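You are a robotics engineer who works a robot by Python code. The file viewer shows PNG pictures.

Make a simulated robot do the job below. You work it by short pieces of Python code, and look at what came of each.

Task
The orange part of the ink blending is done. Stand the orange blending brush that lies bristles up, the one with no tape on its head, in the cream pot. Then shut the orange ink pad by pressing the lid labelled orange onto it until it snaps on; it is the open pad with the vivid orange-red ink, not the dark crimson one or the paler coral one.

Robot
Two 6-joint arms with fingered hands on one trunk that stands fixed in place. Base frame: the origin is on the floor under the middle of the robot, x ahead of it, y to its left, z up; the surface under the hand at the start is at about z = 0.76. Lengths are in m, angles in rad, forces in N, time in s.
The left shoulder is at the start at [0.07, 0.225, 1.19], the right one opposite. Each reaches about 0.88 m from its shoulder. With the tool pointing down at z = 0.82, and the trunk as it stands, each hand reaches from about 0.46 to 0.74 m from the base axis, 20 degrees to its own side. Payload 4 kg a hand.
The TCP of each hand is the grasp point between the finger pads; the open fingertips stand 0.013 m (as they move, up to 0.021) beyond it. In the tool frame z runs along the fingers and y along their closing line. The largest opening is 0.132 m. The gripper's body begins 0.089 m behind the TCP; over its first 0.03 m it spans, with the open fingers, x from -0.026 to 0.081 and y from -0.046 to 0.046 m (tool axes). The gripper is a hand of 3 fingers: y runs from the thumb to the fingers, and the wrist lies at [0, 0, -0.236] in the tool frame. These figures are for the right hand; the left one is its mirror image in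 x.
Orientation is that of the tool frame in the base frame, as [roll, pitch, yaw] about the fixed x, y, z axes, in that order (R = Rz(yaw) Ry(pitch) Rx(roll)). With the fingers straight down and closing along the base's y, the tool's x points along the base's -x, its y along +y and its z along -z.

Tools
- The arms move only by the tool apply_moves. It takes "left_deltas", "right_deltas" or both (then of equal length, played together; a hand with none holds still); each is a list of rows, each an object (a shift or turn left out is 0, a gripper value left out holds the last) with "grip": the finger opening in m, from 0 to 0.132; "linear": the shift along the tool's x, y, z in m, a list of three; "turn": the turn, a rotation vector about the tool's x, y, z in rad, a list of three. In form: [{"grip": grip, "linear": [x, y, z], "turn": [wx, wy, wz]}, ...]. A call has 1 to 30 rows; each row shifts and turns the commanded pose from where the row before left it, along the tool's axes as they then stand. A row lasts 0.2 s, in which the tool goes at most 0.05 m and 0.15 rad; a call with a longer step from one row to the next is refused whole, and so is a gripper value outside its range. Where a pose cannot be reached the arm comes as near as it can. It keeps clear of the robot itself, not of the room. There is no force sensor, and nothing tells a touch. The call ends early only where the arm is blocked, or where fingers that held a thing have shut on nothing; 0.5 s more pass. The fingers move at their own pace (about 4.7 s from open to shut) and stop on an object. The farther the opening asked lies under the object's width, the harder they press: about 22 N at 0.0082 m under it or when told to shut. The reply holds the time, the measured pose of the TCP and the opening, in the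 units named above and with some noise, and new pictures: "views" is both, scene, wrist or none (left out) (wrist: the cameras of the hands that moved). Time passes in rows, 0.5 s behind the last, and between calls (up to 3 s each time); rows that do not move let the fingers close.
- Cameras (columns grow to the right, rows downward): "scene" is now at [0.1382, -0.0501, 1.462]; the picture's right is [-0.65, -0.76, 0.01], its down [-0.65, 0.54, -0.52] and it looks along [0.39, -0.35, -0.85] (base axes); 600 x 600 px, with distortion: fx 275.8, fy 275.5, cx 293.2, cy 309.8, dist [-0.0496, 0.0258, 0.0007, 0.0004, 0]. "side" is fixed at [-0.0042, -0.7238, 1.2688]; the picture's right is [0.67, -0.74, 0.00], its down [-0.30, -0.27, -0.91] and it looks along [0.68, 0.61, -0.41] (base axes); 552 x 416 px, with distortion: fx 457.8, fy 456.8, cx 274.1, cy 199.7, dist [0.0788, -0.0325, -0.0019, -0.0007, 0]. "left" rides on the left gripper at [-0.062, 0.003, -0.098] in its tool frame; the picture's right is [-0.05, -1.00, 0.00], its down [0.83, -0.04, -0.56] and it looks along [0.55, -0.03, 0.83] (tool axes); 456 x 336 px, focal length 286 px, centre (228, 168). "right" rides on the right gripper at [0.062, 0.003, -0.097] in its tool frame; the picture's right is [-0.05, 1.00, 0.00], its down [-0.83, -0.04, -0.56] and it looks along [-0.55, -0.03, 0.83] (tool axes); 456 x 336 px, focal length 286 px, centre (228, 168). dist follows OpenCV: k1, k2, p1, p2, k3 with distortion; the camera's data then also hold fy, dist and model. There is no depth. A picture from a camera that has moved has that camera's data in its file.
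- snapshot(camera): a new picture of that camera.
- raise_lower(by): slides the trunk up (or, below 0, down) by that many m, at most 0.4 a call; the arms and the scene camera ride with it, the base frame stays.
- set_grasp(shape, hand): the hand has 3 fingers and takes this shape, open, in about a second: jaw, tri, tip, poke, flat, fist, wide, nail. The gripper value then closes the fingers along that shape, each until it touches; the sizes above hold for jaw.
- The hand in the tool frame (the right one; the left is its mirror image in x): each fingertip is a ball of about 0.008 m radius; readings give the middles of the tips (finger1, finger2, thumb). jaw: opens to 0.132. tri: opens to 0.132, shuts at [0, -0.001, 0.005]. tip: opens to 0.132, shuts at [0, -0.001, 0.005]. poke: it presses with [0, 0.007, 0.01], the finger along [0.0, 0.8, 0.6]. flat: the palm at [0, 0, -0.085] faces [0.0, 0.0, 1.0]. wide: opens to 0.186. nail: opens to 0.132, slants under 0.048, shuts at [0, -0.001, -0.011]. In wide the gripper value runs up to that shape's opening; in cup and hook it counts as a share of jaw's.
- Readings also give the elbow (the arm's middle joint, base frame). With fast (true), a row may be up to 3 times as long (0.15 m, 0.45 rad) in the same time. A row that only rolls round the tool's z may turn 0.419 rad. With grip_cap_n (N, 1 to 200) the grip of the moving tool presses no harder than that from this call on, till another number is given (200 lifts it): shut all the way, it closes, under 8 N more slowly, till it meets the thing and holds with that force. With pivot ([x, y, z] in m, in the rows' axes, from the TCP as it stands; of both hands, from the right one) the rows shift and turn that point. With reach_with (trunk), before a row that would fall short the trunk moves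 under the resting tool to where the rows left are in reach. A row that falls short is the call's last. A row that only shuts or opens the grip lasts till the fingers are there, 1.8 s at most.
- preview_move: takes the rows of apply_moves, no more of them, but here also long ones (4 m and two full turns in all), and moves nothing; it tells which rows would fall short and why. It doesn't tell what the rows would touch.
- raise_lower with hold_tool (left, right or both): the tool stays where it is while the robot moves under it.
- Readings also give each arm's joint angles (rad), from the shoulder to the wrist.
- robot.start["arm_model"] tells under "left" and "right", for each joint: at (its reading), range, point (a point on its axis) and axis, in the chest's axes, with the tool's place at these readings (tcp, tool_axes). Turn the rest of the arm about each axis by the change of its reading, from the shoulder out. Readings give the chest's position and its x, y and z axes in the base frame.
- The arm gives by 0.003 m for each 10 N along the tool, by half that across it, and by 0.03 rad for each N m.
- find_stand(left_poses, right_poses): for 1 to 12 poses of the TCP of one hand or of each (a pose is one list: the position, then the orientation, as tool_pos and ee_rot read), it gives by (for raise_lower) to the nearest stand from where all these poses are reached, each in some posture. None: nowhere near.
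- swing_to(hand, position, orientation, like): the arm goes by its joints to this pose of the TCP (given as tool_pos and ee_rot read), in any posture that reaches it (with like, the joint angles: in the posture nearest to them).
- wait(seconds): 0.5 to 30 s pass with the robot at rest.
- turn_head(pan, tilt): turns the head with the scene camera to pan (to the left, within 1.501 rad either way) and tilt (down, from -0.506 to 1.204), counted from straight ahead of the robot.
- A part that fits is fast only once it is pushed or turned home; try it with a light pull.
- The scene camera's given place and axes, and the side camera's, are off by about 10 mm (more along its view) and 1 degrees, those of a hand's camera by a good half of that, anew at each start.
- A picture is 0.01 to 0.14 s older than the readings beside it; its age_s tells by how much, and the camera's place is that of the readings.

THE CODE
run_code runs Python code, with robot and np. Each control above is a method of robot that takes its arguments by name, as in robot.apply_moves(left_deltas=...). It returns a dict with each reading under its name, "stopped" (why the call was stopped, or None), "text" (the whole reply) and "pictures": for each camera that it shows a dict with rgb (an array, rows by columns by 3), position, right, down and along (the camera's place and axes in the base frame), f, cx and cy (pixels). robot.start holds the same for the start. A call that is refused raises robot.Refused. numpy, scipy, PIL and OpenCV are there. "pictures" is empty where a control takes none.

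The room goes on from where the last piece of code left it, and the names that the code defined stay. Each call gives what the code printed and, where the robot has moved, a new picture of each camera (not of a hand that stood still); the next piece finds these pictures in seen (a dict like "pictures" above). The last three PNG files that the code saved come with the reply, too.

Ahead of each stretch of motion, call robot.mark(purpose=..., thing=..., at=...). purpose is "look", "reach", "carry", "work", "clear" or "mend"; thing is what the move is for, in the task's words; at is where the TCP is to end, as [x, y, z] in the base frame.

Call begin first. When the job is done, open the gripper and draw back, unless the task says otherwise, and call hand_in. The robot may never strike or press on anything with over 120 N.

Request:
begin()

```text
The code runs in /workdir/runs/start0.
time: 0.0
left_tool_pos: [0.6604, 0.2249, 1.0761]
left_ee_rot: [-3.141, -0.001, -3.14]
left_gripper_width: 0.132
left_shape: jaw
left_fingertips: [[-0.0118, 0.0742, 0.0049], [0.0117, 0.074, 0.005], [-0.0006, -0.0748, 0.0035]]
left_joint angles: [2.342, 0.0, 0.0, 1.08, 0.0, -1.243, 1.573]
left_elbow: [0.3234, 0.2261, 1.3933]
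right_tool_pos: [0.6619, -0.2262, 1.1134]
right_ee_rot: [3.141, 0.0, -3.141]
right_gripper_width: 0.1318
right_shape: jaw
right_fingertips: [[0.0122, 0.0734, 0.0045], [-0.0118, 0.0744, 0.0054], [-0.0002, -0.0751, 0.004]]
right_joint angles: [2.365, 0.0, 0.0, 1.005, 0.0, -1.339, -1.571]
right_elbow: [0.3171, -0.225, 1.3982]
trunk travel left (down, up): [-0.723, 0.117]
chest position: [0.0227, 0.0004, 1.1904]
chest axes: [[0.9998, 0.0, -0.0193], [0.0, 1.0, 0.0], [0.0193, 0.0, 0.9998]]
head pan, tilt: [-0.702, 1.004]
at 0 s; pictures: scene, right, left, side
```

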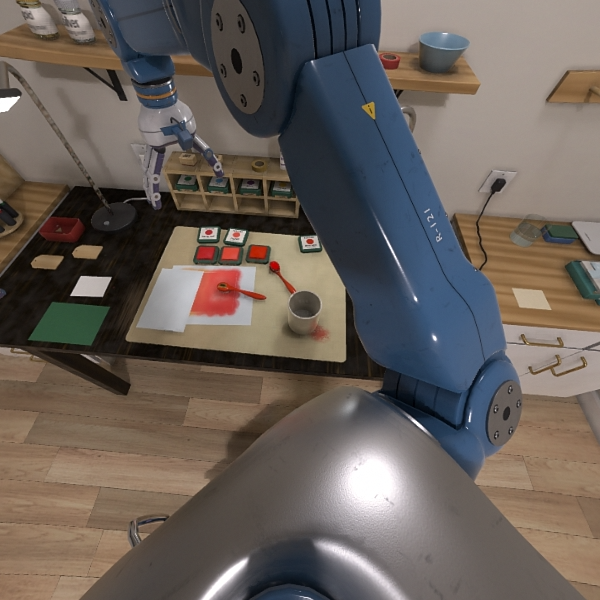

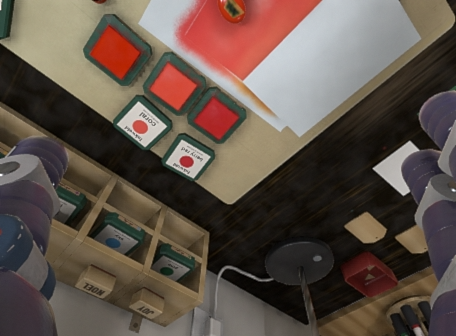

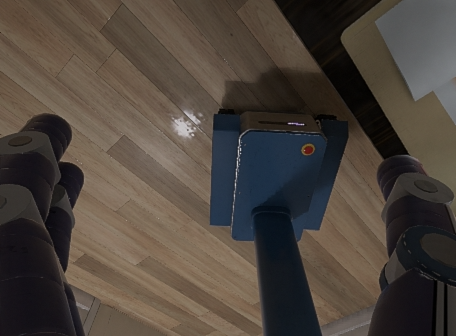

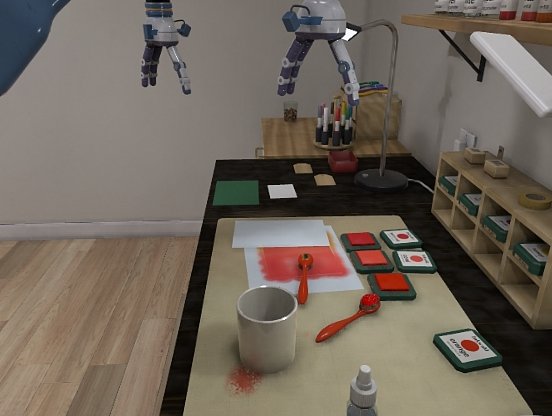

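```python
import cv2, json
from PIL import Image
from scipy.spatial.transform import Rotation as Rot
S=robot.start
print([k for k in S])
print(S['arm_model'])
P=S['pictures']
for k,v in P.items():
    print(k,{a:(b if a!='rgb' else b.shape) for a,b in v.items()})
def crop(p,box,s,name):
    im=Image.fromarray(p['rgb'] if isinstance(p,dict) else p).crop(box)
    im=im.resize((im.width*s,im.height*s),Image.BICUBIC); im.save(name)
crop(P['scene'],(180,210,350,350),6,'a.png')
crop(P['side'],(220,210,520,416),4,'b.png')
crop(P['right'],(0,0,300,200),4,'c.png')
```

```text
['stopped', 'text', 'time', 'left_tool_pos', 'left_ee_rot', 'left_gripper_width', 'left_shape', 'left_fingertips', 'left_joint angles', 'left_elbow', 'right_tool_pos', 'right_ee_rot', 'right_gripper_width', 'right_shape', 'right_fingertips', 'right_joint angles', 'right_elbow', 'trunk travel left (down, up)', 'chest position', 'chest axes', 'head pan, tilt', 'pictures', 'arm_model']
{'left': {'at': [2.34206, -0.00052, 0.0, 1.08018, -0.00035, -1.24267, 1.57202], 'range': [[-1.15192, 2.96706], [-0.40143, 2.56563], [0.0, 0.0], [0.03491, 2.51327], [-2.86234, 2.86234], [-2.00713, 2.00713], [-3.00197, 3.00197]], 'point': [[0.047, 0.155, 0.0013], [0.047, 0.225, 0.0013], [0.1151, 0.2249, 0.0701], [0.2952, 0.2248, 0.2095], [0.4011, 0.2248, 0.2092], [0.608, 0.2248, 0.1476], [0.6101, 0.2248, 0.0926]], 'axis': [[0.0, -1.0, 0.0], [-0.7107, 0.0, 0.7035], [0.0, 0.0, 0.0], [0.0003, 1.0, 0.0003], [-0.9584, 0.0002, 0.2856], [-0.0004, -1.0, -0.0007], [-0.0385, -0.0007, 0.9993]], 'slides': [False, False, False, False, False, False, False], 'tcp': [0.6171, 0.2249, -0.0886], 'tool_axes': [[-0.9993, -0.0008, -0.0385], [-0.0008, 1.0, 0.0006], [0.0385, 0.0007, -0.9993]]}, 'right': {'at': [2.36562, -0.00017, 0.0, 1.00479, 0.0, -1.33937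, -1.57027], 'range': [[-1.15192, 2.96706], [-0.40143, 2.56563], [0.0, 0.0], [0.03491, 2.51327], [-2.86234, 2.86234], [-2.00713, 2.00713], [-3.00197, 3.00197]], 'point': [[0.047, -0.155, 0.0013], [0.047, -0.225, 0.0013], [0.1134, -0.225, 0.0717], [0.2902, -0.2249, 0.2153], [0.3957, -0.2249, 0.2255], [0.6076, -0.2249, 0.1846], [0.6099, -0.2249, 0.1297]], 'axis': [[0.0, -1.0, 0.0], [0.7271, 0.0, -0.6865], [0.0, 0.0, 0.0], [-0.0002, 1.0, -0.0002], [0.9819, 0.0001, -0.1894], [0.0002, -1.0, 0.0002], [0.0409, -0.0002, -0.9992]], 'slides': [False, False, False, False, False, False, False], 'tcp': [0.6173, -0.2249, -0.0515], 'tool_axes': [[-0.9992, 0.0004, -0.0409], [0.0004, 1.0, -0.0002], [0.0409, -0.0002, -0.9992]]}}
scene {'position': array([ 0.1382, -0.0501,  1.462 ]), 'right': array([-0.6452, -0.7639,  0.0125]), 'down': array([-0.6545,  0.5442, -0.5249]), 'along': array([ 0.3942, -0.3468, -0.8511]), 'f': 275.8, 'cx': 293.2, 'cy': 309.8, 'fy': 275.5, 'dist': array([-0.0496,  0.0258,  0.0007,  0.0004,  0.    ]), 'model': 'radial', 'age_s': 0.03, 'rgb': (600, 600, 3)}
right {'position': array([ 0.5986, -0.2225,  1.2106]), 'right': array([5.150e-02, 9.986e-01, 3.000e-04]), 'down': array([ 0.8311, -0.0431,  0.5545]), 'along': array([ 0.5538, -0.0284, -0.8322]), 'f': 286.1, 'cx': 228.0, 'cy': 168.0, 'age_s': 0.021, 'rgb': (336, 456, 3)}
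left {'position': array([0.7222, 0.2295, 1.1748]), 'right': array([ 0.0526, -0.9986, -0.0018]), 'down': array([-0.8287, -0.0447,  0.558 ]), 'along': array([-0.5573, -0.0279, -0.8298]), 'f': 286.1, 'cx': 228.0, 'cy': 168.0, 'age_s': 0.023, 'rgb': (336, 456, 3)}
side {'position': array([-0.0042, -0.7238,  1.2688]), 'right': array([ 0.671 , -0.7414,  0.    ]), 'down': array([-0.3022, -0.2735, -0.9132]), 'along': array([ 0.6771,  0.6128, -0.4076]), 'f': 457.8, 'cx': 274.1, 'cy': 199.7, 'fy': 456.8, 'dist': array([ 0.0788, -0.0325, -0.0019, -0.0007,  0.    ]), 'model': 'radial', 'age_s': 0.018, 'rgb': (416, 552, 3)}
at 0 s; pictures: a.png, b.png, c.png
```

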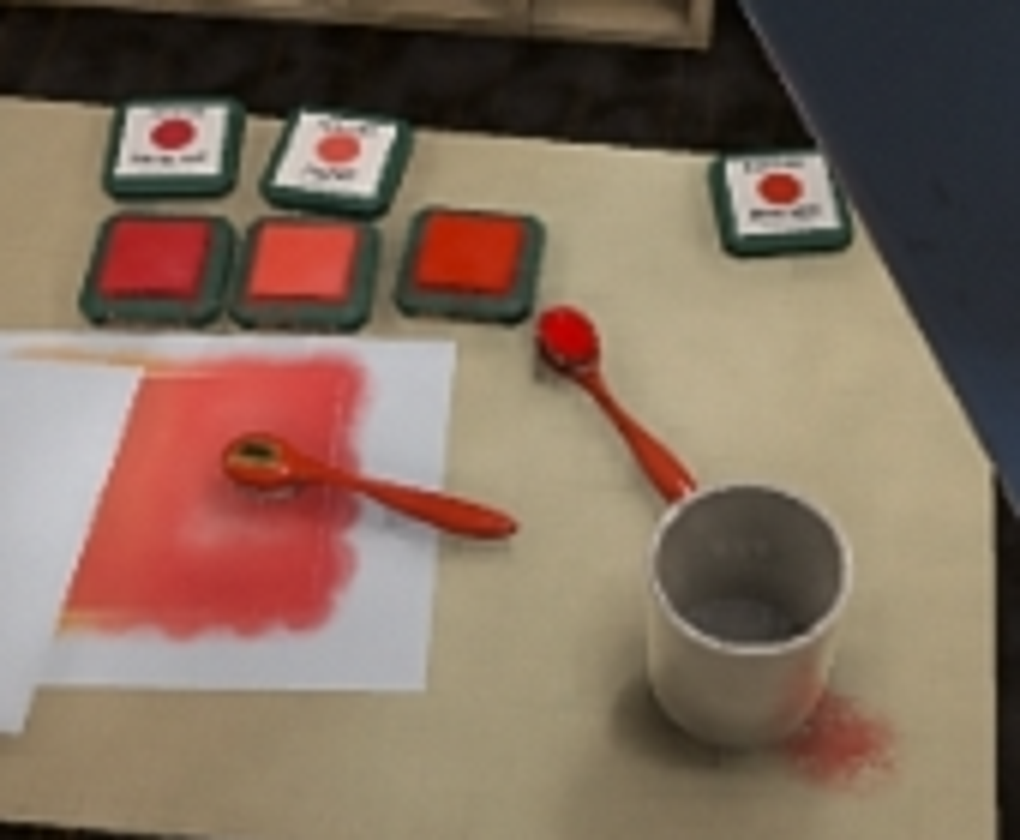

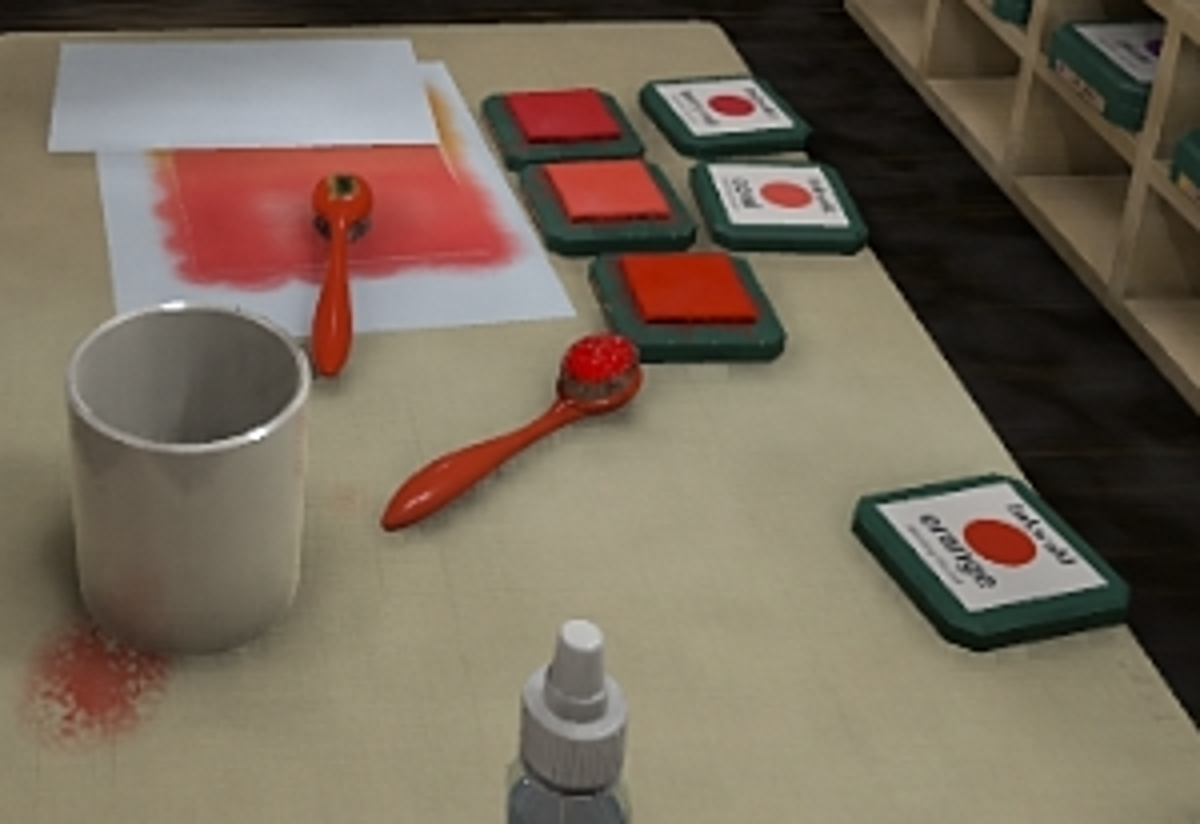

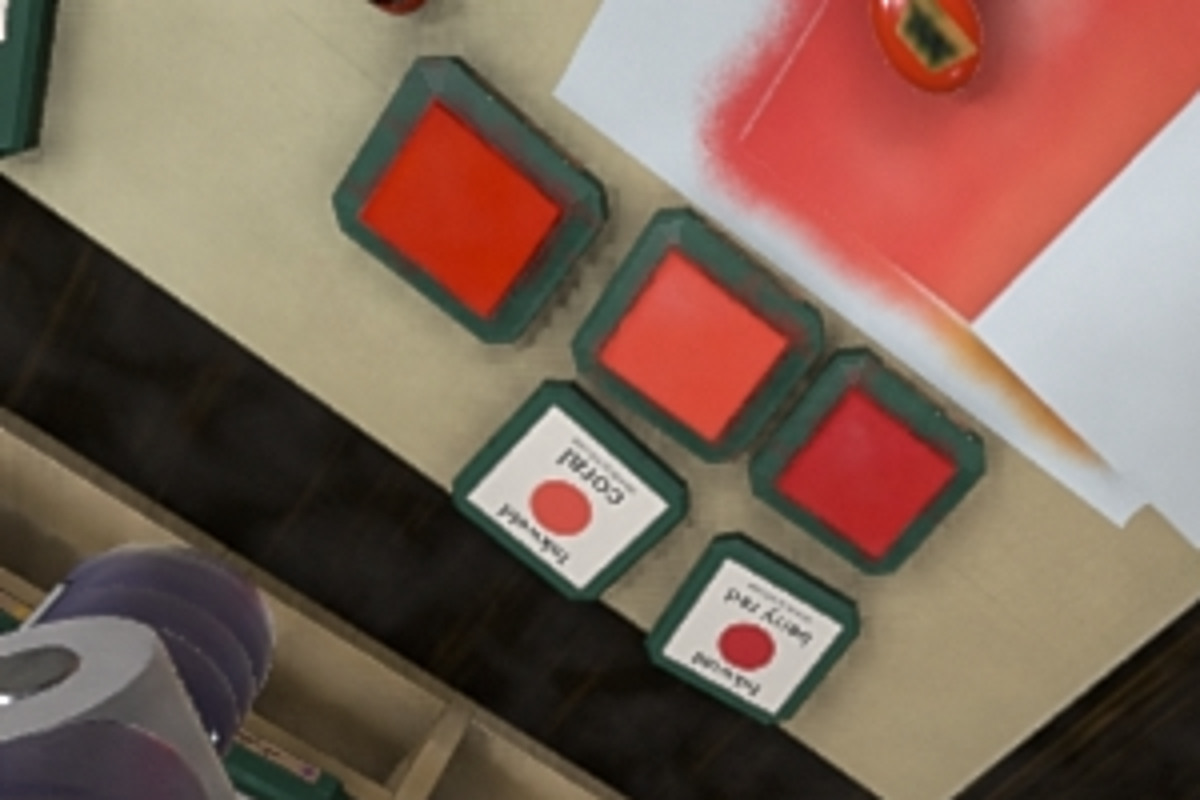

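```python
def K(p): return np.array([[p['f'],0,p['cx']],[0,p.get('fy',p['f']),p['cy']],[0,0,1.]])
def D(p): return np.array(p.get('dist',np.zeros(5)),float)
def Rc(p): return np.array([p['right'],p['down'],p['along']]).T
def ray(p,uv):
    n=cv2.undistortPoints(np.array(uv,float).reshape(1,1,2),K(p),D(p)).ravel()
    d=Rc(p)@np.array([n[0],n[1],1]); return np.array(p['position']),d/np.linalg.norm(d)
def onz(p,uv,z):
    o,d=ray(p,uv); return o+d*(z-o[2])/d[2]
def proj(p,X):
    X=np.atleast_2d(X); c=(X-p['position'])@Rc(p)
    return cv2.projectPoints(c,np.zeros(3),np.zeros(3),K(p),D(p))[0].reshape(-1,2)
def tri(obs):
    A=np.zeros((3,3));b=np.zeros(3);rs=[]
    for p,uv in obs:
        o,d=ray(p,uv);M=np.eye(3)-np.outer(d,d);A+=M;b+=M@o;rs.append((M,o))
    X=np.linalg.solve(A,b); return X,[round(float(np.linalg.norm(M@(X-o))),4) for M,o in rs]
def avg(cam,n=6):
    ps=[robot.snapshot(camera=cam)['pictures'][cam] for i in range(n)]
    p=dict(ps[0]); p['rgb']=np.mean([q['rgb'] for q in ps],0).round().astype(np.uint8)
    for k in ['position','right','down','along']: p[k]=np.mean([q[k] for q in ps],0)
    return p
np.set_printoptions(precision=4,suppress=True)
A0={c:avg(c) for c in ['scene','side','right']}
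for k,v in A0.items(): print(k,v['position'],v['right'],v['down'],v['along'])
def crop(p,box,s,name,grid=10,pts=None):
    im=Image.fromarray(p['rgb'] if isinstance(p,dict) else p).crop(box)
    im=np.array(im.resize((im.width*s,im.height*s),Image.BICUBIC)).copy()
    if grid:
        for u in range(-(-box[0]//grid)*grid,box[2],grid):
            x=int((u-box[0]+.5)*s); cv2.line(im,(x,0),(x,8),(255,255,0),1); cv2.putText(im,str(u),(x-12,20),0,.35,(255,255,0),1)
        for v in range(-(-box[1]//grid)*grid,box[3],grid):
            y=int((v-box[1]+.5)*s); cv2.line(im,(0,y),(8,y),(255,255,0),1); cv2.putText(im,str(v),(10,y+4),0,.35,(255,255,0),1)
    if pts is not None:
        for u,v in pts:
            cv2.circle(im,(int((u-box[0]+.5)*s),int((v-box[1]+.5)*s)),2,(0,255,255),-1)
    Image.fromarray(im).save(name)
crop(A0['scene'],(230,220,340,345),9,'a.png')
crop(A0['side'],(300,255,520,385),6,'b.png')
crop(A0['right'],(60,0,260,190),6,'c.png')
```

```text
scene [ 0.1382 -0.0501  1.462 ] [-0.6452 -0.7639  0.0125] [-0.6545  0.5442 -0.5249] [ 0.3942 -0.3468 -0.8511]
side [-0.0042 -0.7238  1.2688] [ 0.671  -0.7414  0.    ] [-0.3022 -0.2735 -0.9132] [ 0.6771  0.6128 -0.4076]
right [ 0.5986 -0.2225  1.2106] [0.0515 0.9986 0.0003] [ 0.8311 -0.0431  0.5545] [ 0.5538 -0.0284 -0.8322]
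at 0 s; pictures: a.png, b.png, c.png
```

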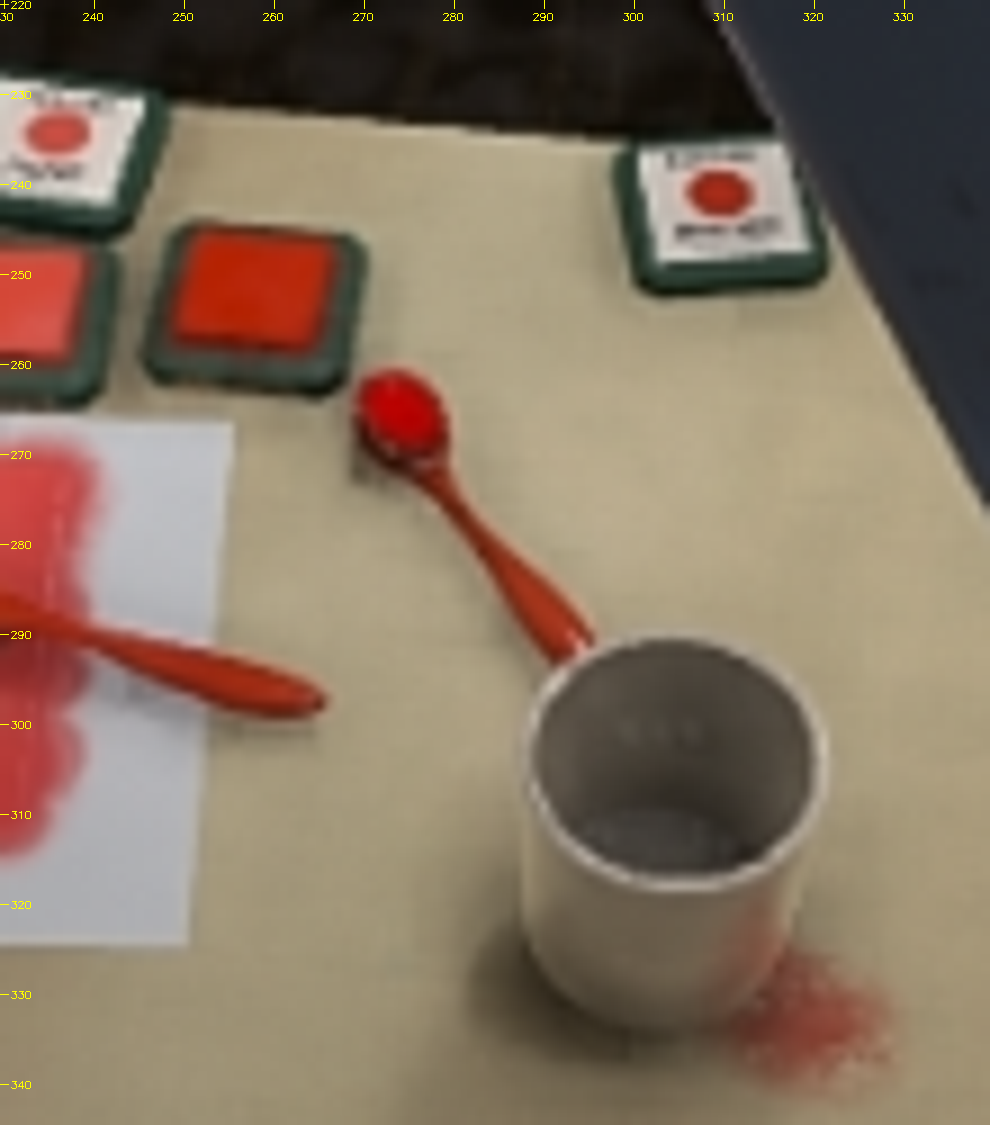

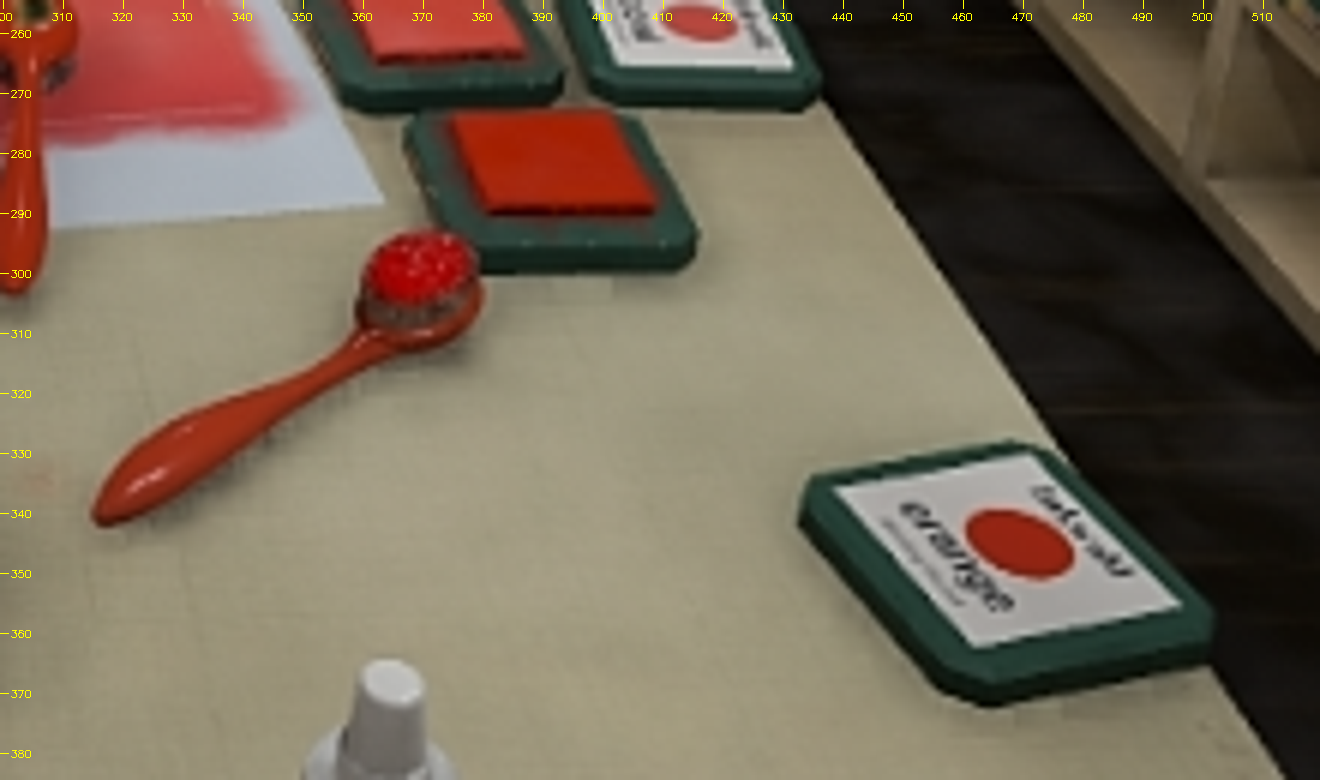

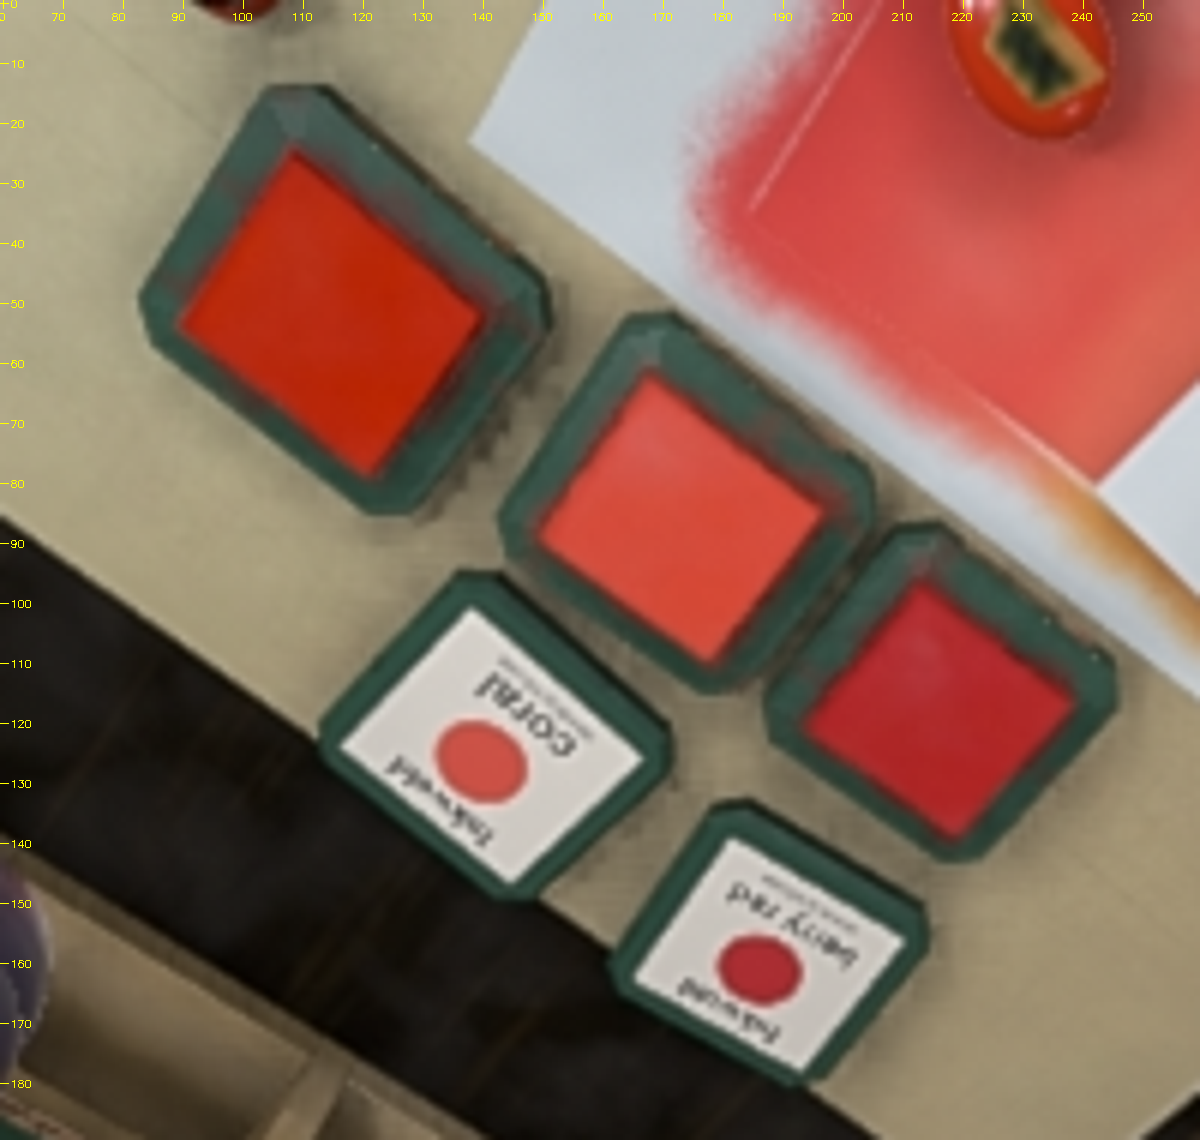

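```python
def px(box,s): return lambda x,y:(box[0]+x/s-.5,box[1]+y/s-.5)
r_=px((60,0),6); d_=px((300,255),6); s_=px((230,220),9)
sc,sd,r0=A0['scene'],A0['side'],A0['right']
obs={'padNR':[('sc',s_(172+152,347)),('sd',d_(487,205)),('r0',r_(293,148))],
'padNL':[('sc',s_(172,338)),('sd',d_(449,112)),('r0',r_(485,317))],
'padFL':[('sc',s_(190,226)),('sd',d_(611,110)),('r0',r_(370,481))],
'padFR':[('sc',s_(337,234)),('sd',d_(657,203)),('r0',r_(178,326))],
'paperFR':[('sc',s_(234,424)),('sd',d_(384,204)),('r0',r_(469,141))],
'odot':[('sc',s_(720,193)),('sd',d_(1020,545))],
'labNL':[('sc',s_(655,263)),('sd',d_(833,487))],
'labFL':[('sc',s_(637,144)),('sd',d_(1032,455))],
'labNR':[('sc',s_(812,258)),('sd',d_(976,647))],
'cdot':[('sc',s_(57,133)),('sd',d_(702,22)),('r0',r_(481,761))],
'bristle':[('sc',s_(401,408)),('sd',d_(419,262))],
'tail2':[('sc',s_(326,702)),('sd',d_(15,292))],
}
cams={'sc':sc,'sd':sd,'r0':r0}
for k,v in obs.items():
    print(k,*tri([(cams[c],uv) for c,uv in v]),[onz(cams[c],uv,0.775)[:2] for c,uv in v])
print('tail',onz(sd,d_(93,517),0.768))
crop(sd,(200,180,460,416),5,'a.png')
crop(sc,(20,210,360,380),4,'b.png',20)
crop(r0,(200,0,456,260),5,'c.png')
```

```text
padNR [ 0.6527 -0.3895  0.7776] [0.0123, 0.0068, 0.0095] [array([ 0.6692, -0.3896]), array([ 0.6495, -0.3959]), array([ 0.6435, -0.3889])]
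padNL [ 0.6924 -0.3525  0.7756] [0.0138, 0.0069, 0.0105] [array([ 0.7087, -0.3491]), array([ 0.6866, -0.3606]), array([ 0.6819, -0.3532])]
padFL [ 0.731  -0.39    0.7757] [0.0163, 0.0076, 0.0116] [array([ 0.7512, -0.3875]), array([ 0.7229, -0.3983]), array([ 0.7193, -0.3909])]
padFR [ 0.6904 -0.427   0.7784] [0.0154, 0.0078, 0.0107] [array([ 0.712 , -0.4281]), array([ 0.6855, -0.4333]), array([ 0.6801, -0.4275])]
paperFR [ 0.6562 -0.3525  0.7595] [0.0143, 0.0076, 0.0104] [array([ 0.6604, -0.3423]), array([ 0.6287, -0.3725]), array([ 0.6441, -0.3484])]
odot [ 0.6429 -0.5649  0.7557] [0.0057, 0.0057] [array([ 0.6354, -0.5554]), array([ 0.6103, -0.5703])]
labNL [ 0.63   -0.5196  0.7565] [0.0057, 0.0057] [array([ 0.6235, -0.5115]), array([ 0.5989, -0.5267])]
labFL [ 0.6808 -0.5545  0.758 ] [0.0073, 0.0073] [array([ 0.6761, -0.5482]), array([ 0.6468, -0.5596])]
labNR [ 0.5961 -0.5706  0.7553] [0.004, 0.004] [array([ 0.5876, -0.5593]), array([ 0.5675, -0.5761])]
cdot [ 0.8134 -0.3825  0.7675] [0.0157, 0.0063, 0.0116] [array([ 0.8261, -0.3767]), array([ 0.7932, -0.3948]), array([ 0.7975, -0.3801])]
bristle [ 0.6249 -0.3921  0.7702] [0.0056, 0.0056] [array([ 0.6279, -0.3932]), array([ 0.6104, -0.3959])]
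tail2 [ 0.5481 -0.2989  0.7544] [0.0059, 0.0059] [array([ 0.5425, -0.2946]), array([ 0.5184, -0.3168])]
tail [ 0.4647 -0.3867  0.768 ]
at 0 s; pictures: a.png, b.png, c.png
```

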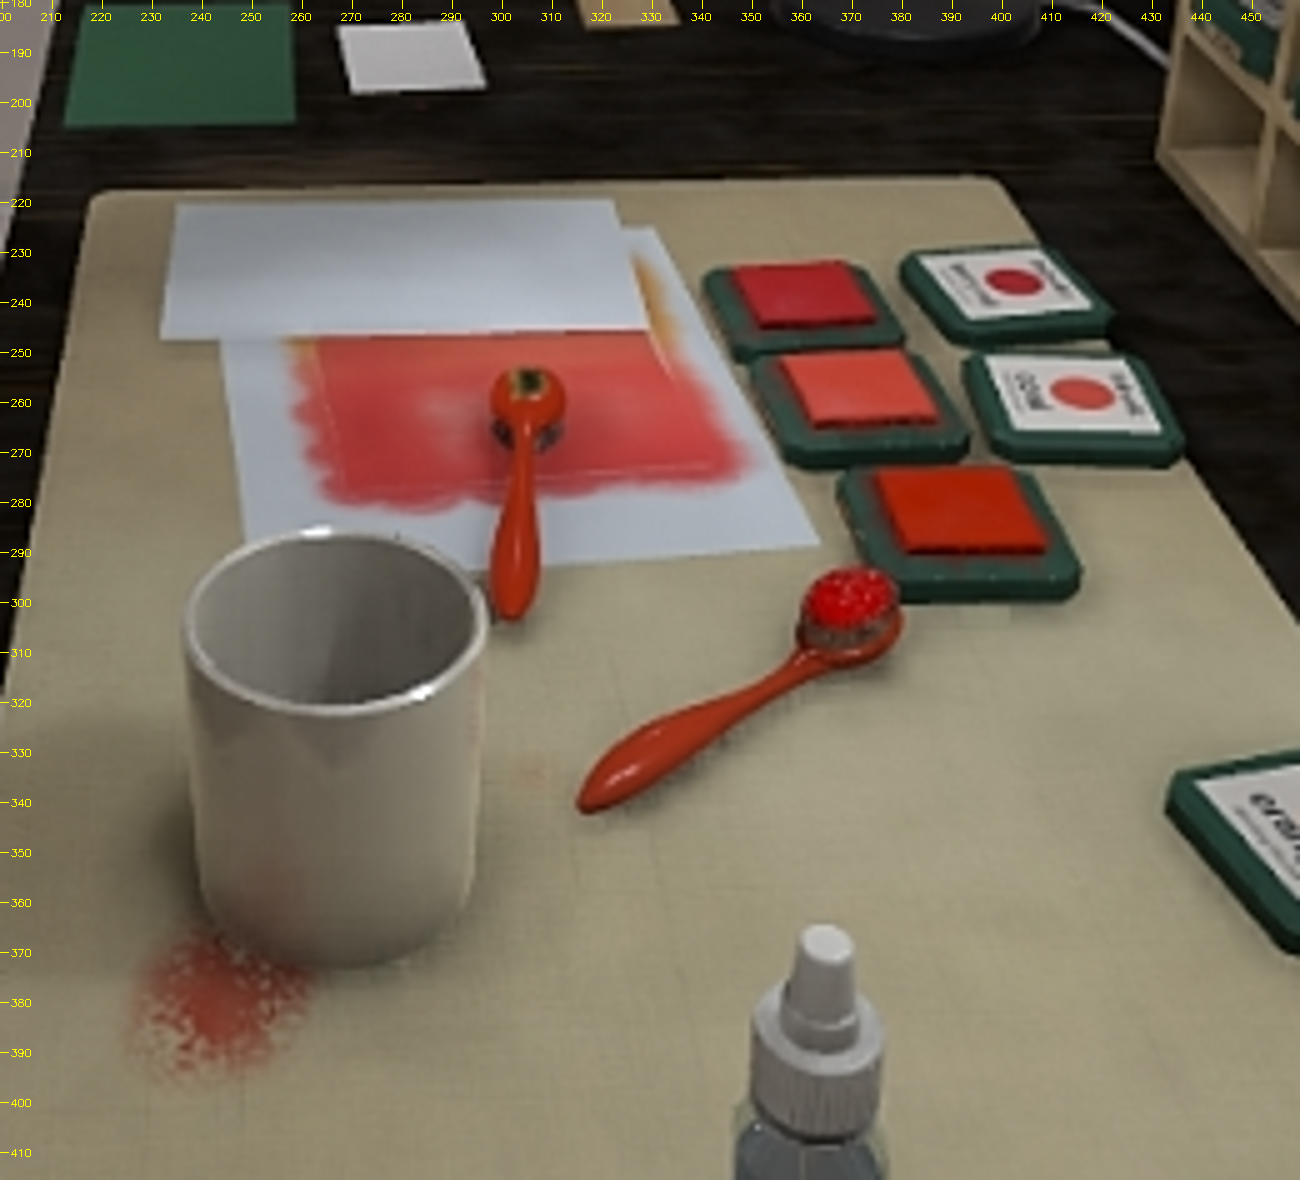

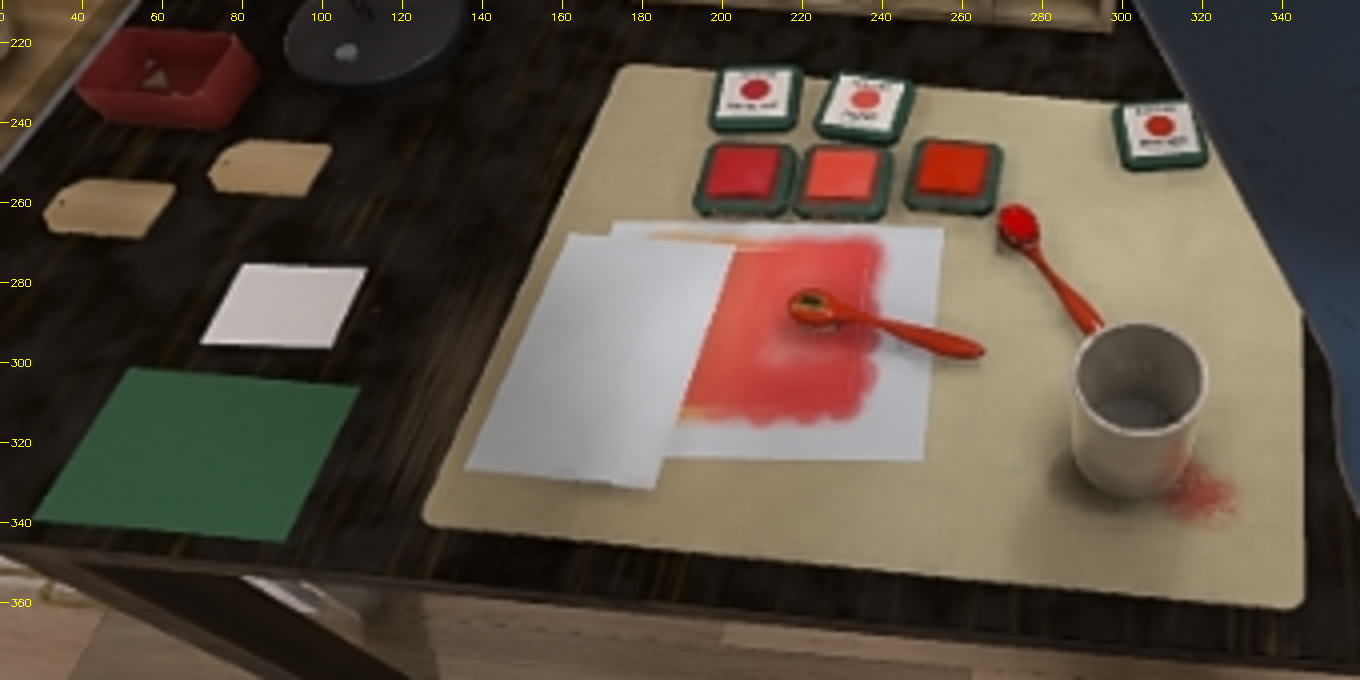

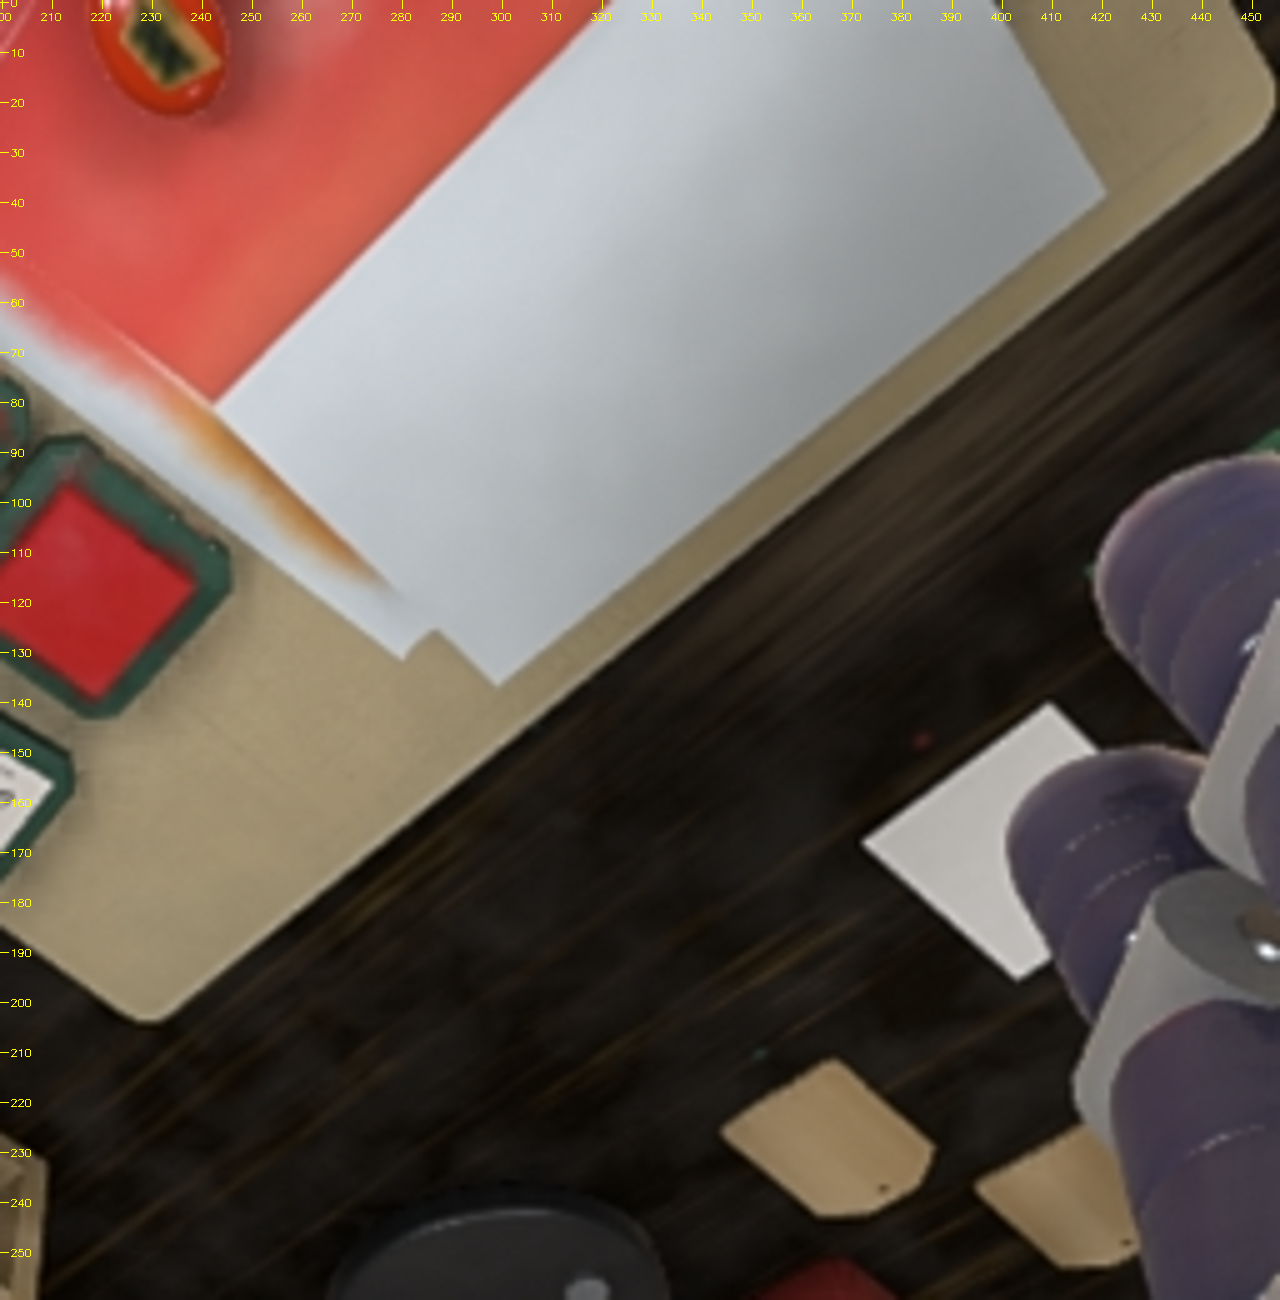

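```python
crop(sd,(125,40,205,105),10,'a.png')
crop(sd,(265,40,375,115),10,'b.png')
crop(sc,(130,130,240,220),10,'c.png')
def pose(r,h='right'):
    return np.array(r[h+'_tool_pos']),Rot.from_euler('xyz',r[h+'_ee_rot']).as_matrix()
for h in ['left','right']:
    p,R=pose(S,h); T=p+np.array(S[h+'_fingertips'])@R.T
    print(h,T,proj(sd,T),proj(sc,T),proj(r0,T),sep='\n')
```

```text
left
[[0.6721 0.2991 1.0711]
 [0.6486 0.2989 1.0711]
 [0.6611 0.1501 1.0726]]
[[153.0148  79.1888]
 [144.9701  80.3457]
 [186.809   86.8526]]
[[-113.7275  340.4354]
 [-112.2747  351.4112]
 [   8.5878  293.4014]]
[[1285.5153   89.9035]
 [1388.4251   38.6761]
 [1001.2319   84.3438]]
right
[[ 0.6497 -0.1528  1.1089]
 [ 0.6737 -0.1518  1.108 ]
 [ 0.6621 -0.3013  1.1094]]
[[282.3456  88.3975]
 [290.2598  87.0479]
 [353.6688  97.9974]]
[[164.0385 206.339 ]
 [158.4591 201.0652]
 [224.265  175.098 ]]
[[414.2629 124.2976]
 [398.5214 173.6441]
 [ 50.6165 168.1597]]
at 0 s; pictures: a.png, b.png, c.png
```

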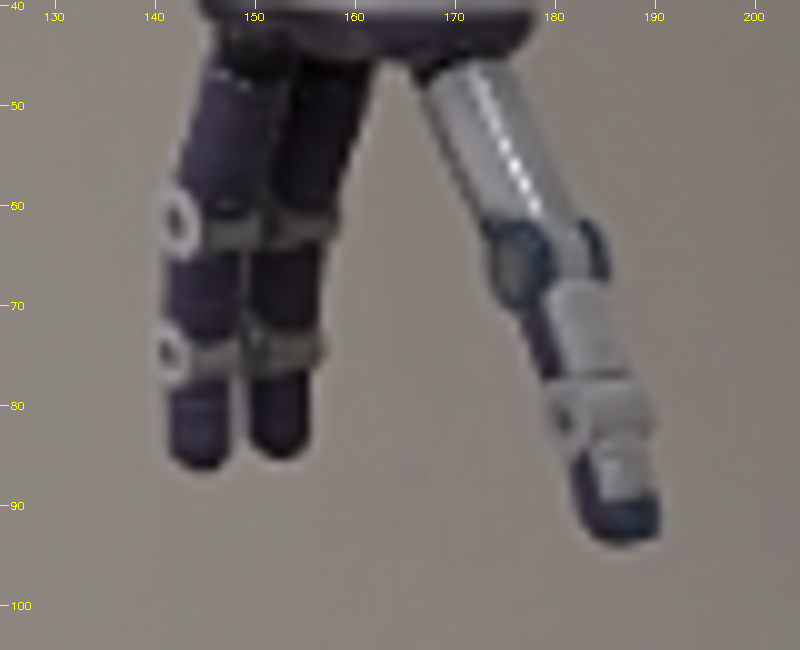

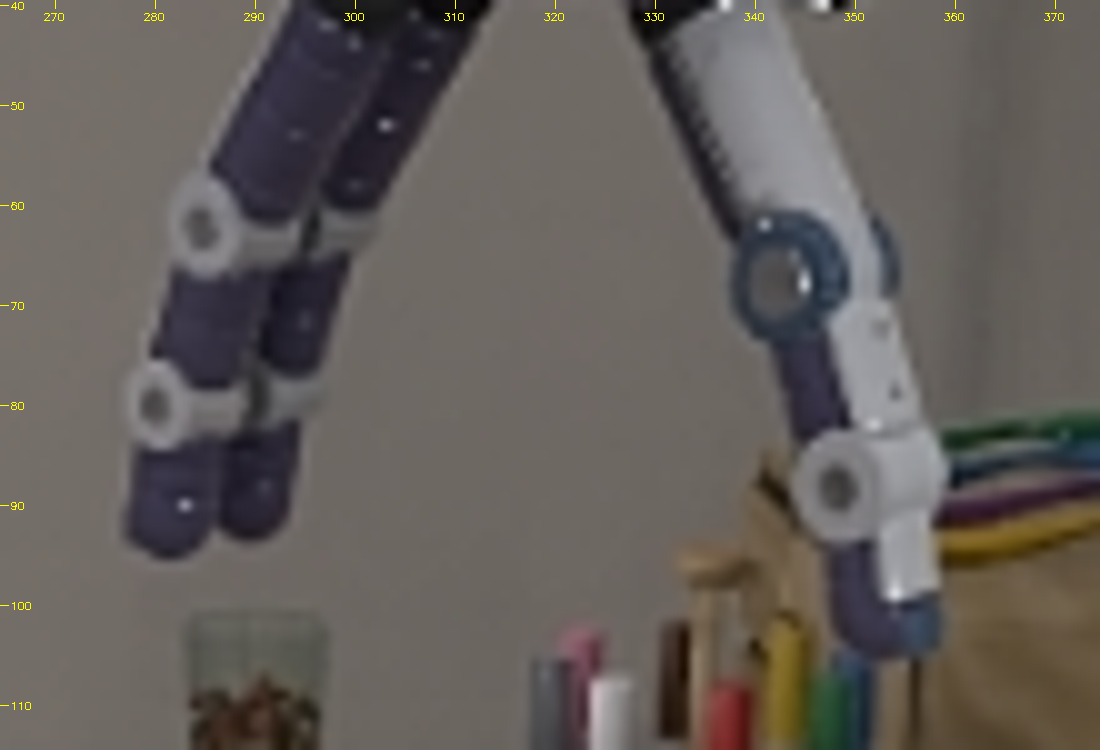

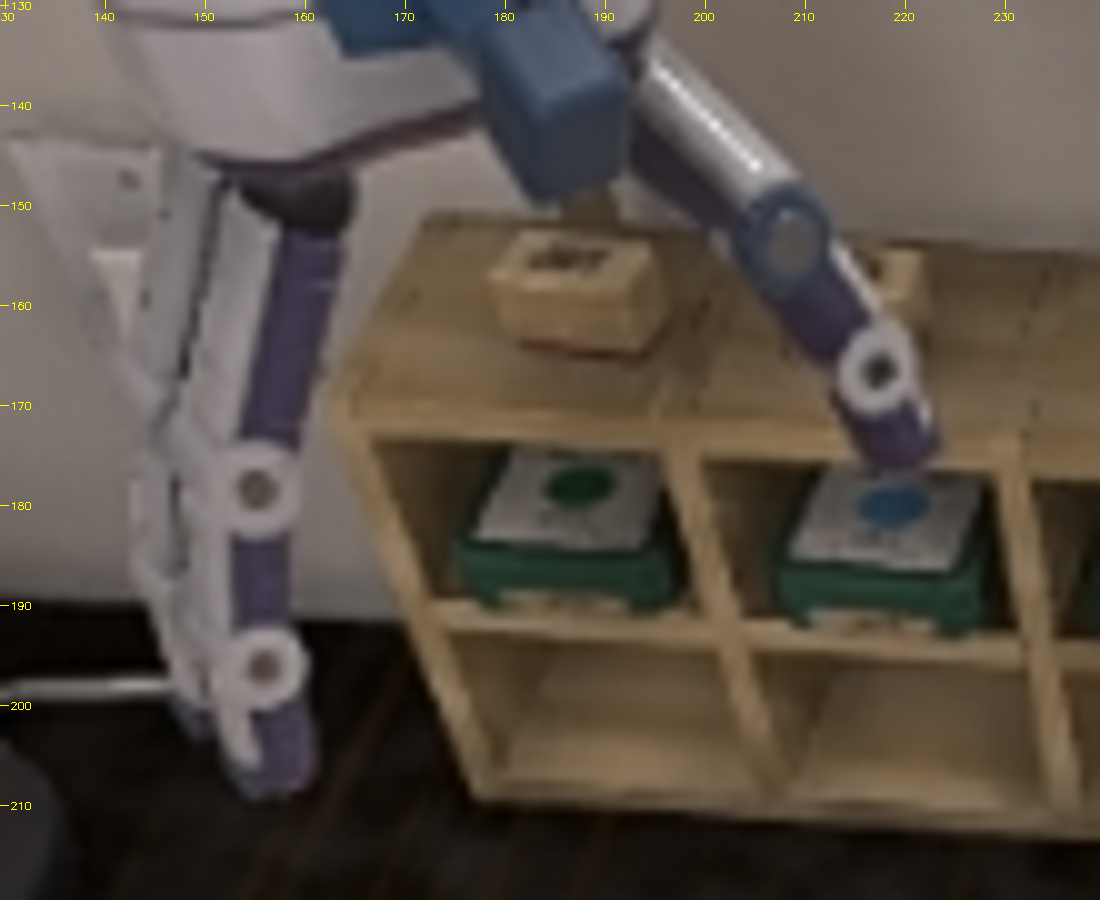

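```python
crop(r0,(0,110,110,230),8,'a.png')
crop(r0,(366,70,456,220),8,'b.png')
crop(sd,(200,130,520,230),4,'c.png')
```

```text
at 0 s; pictures: a.png, b.png, c.png
```

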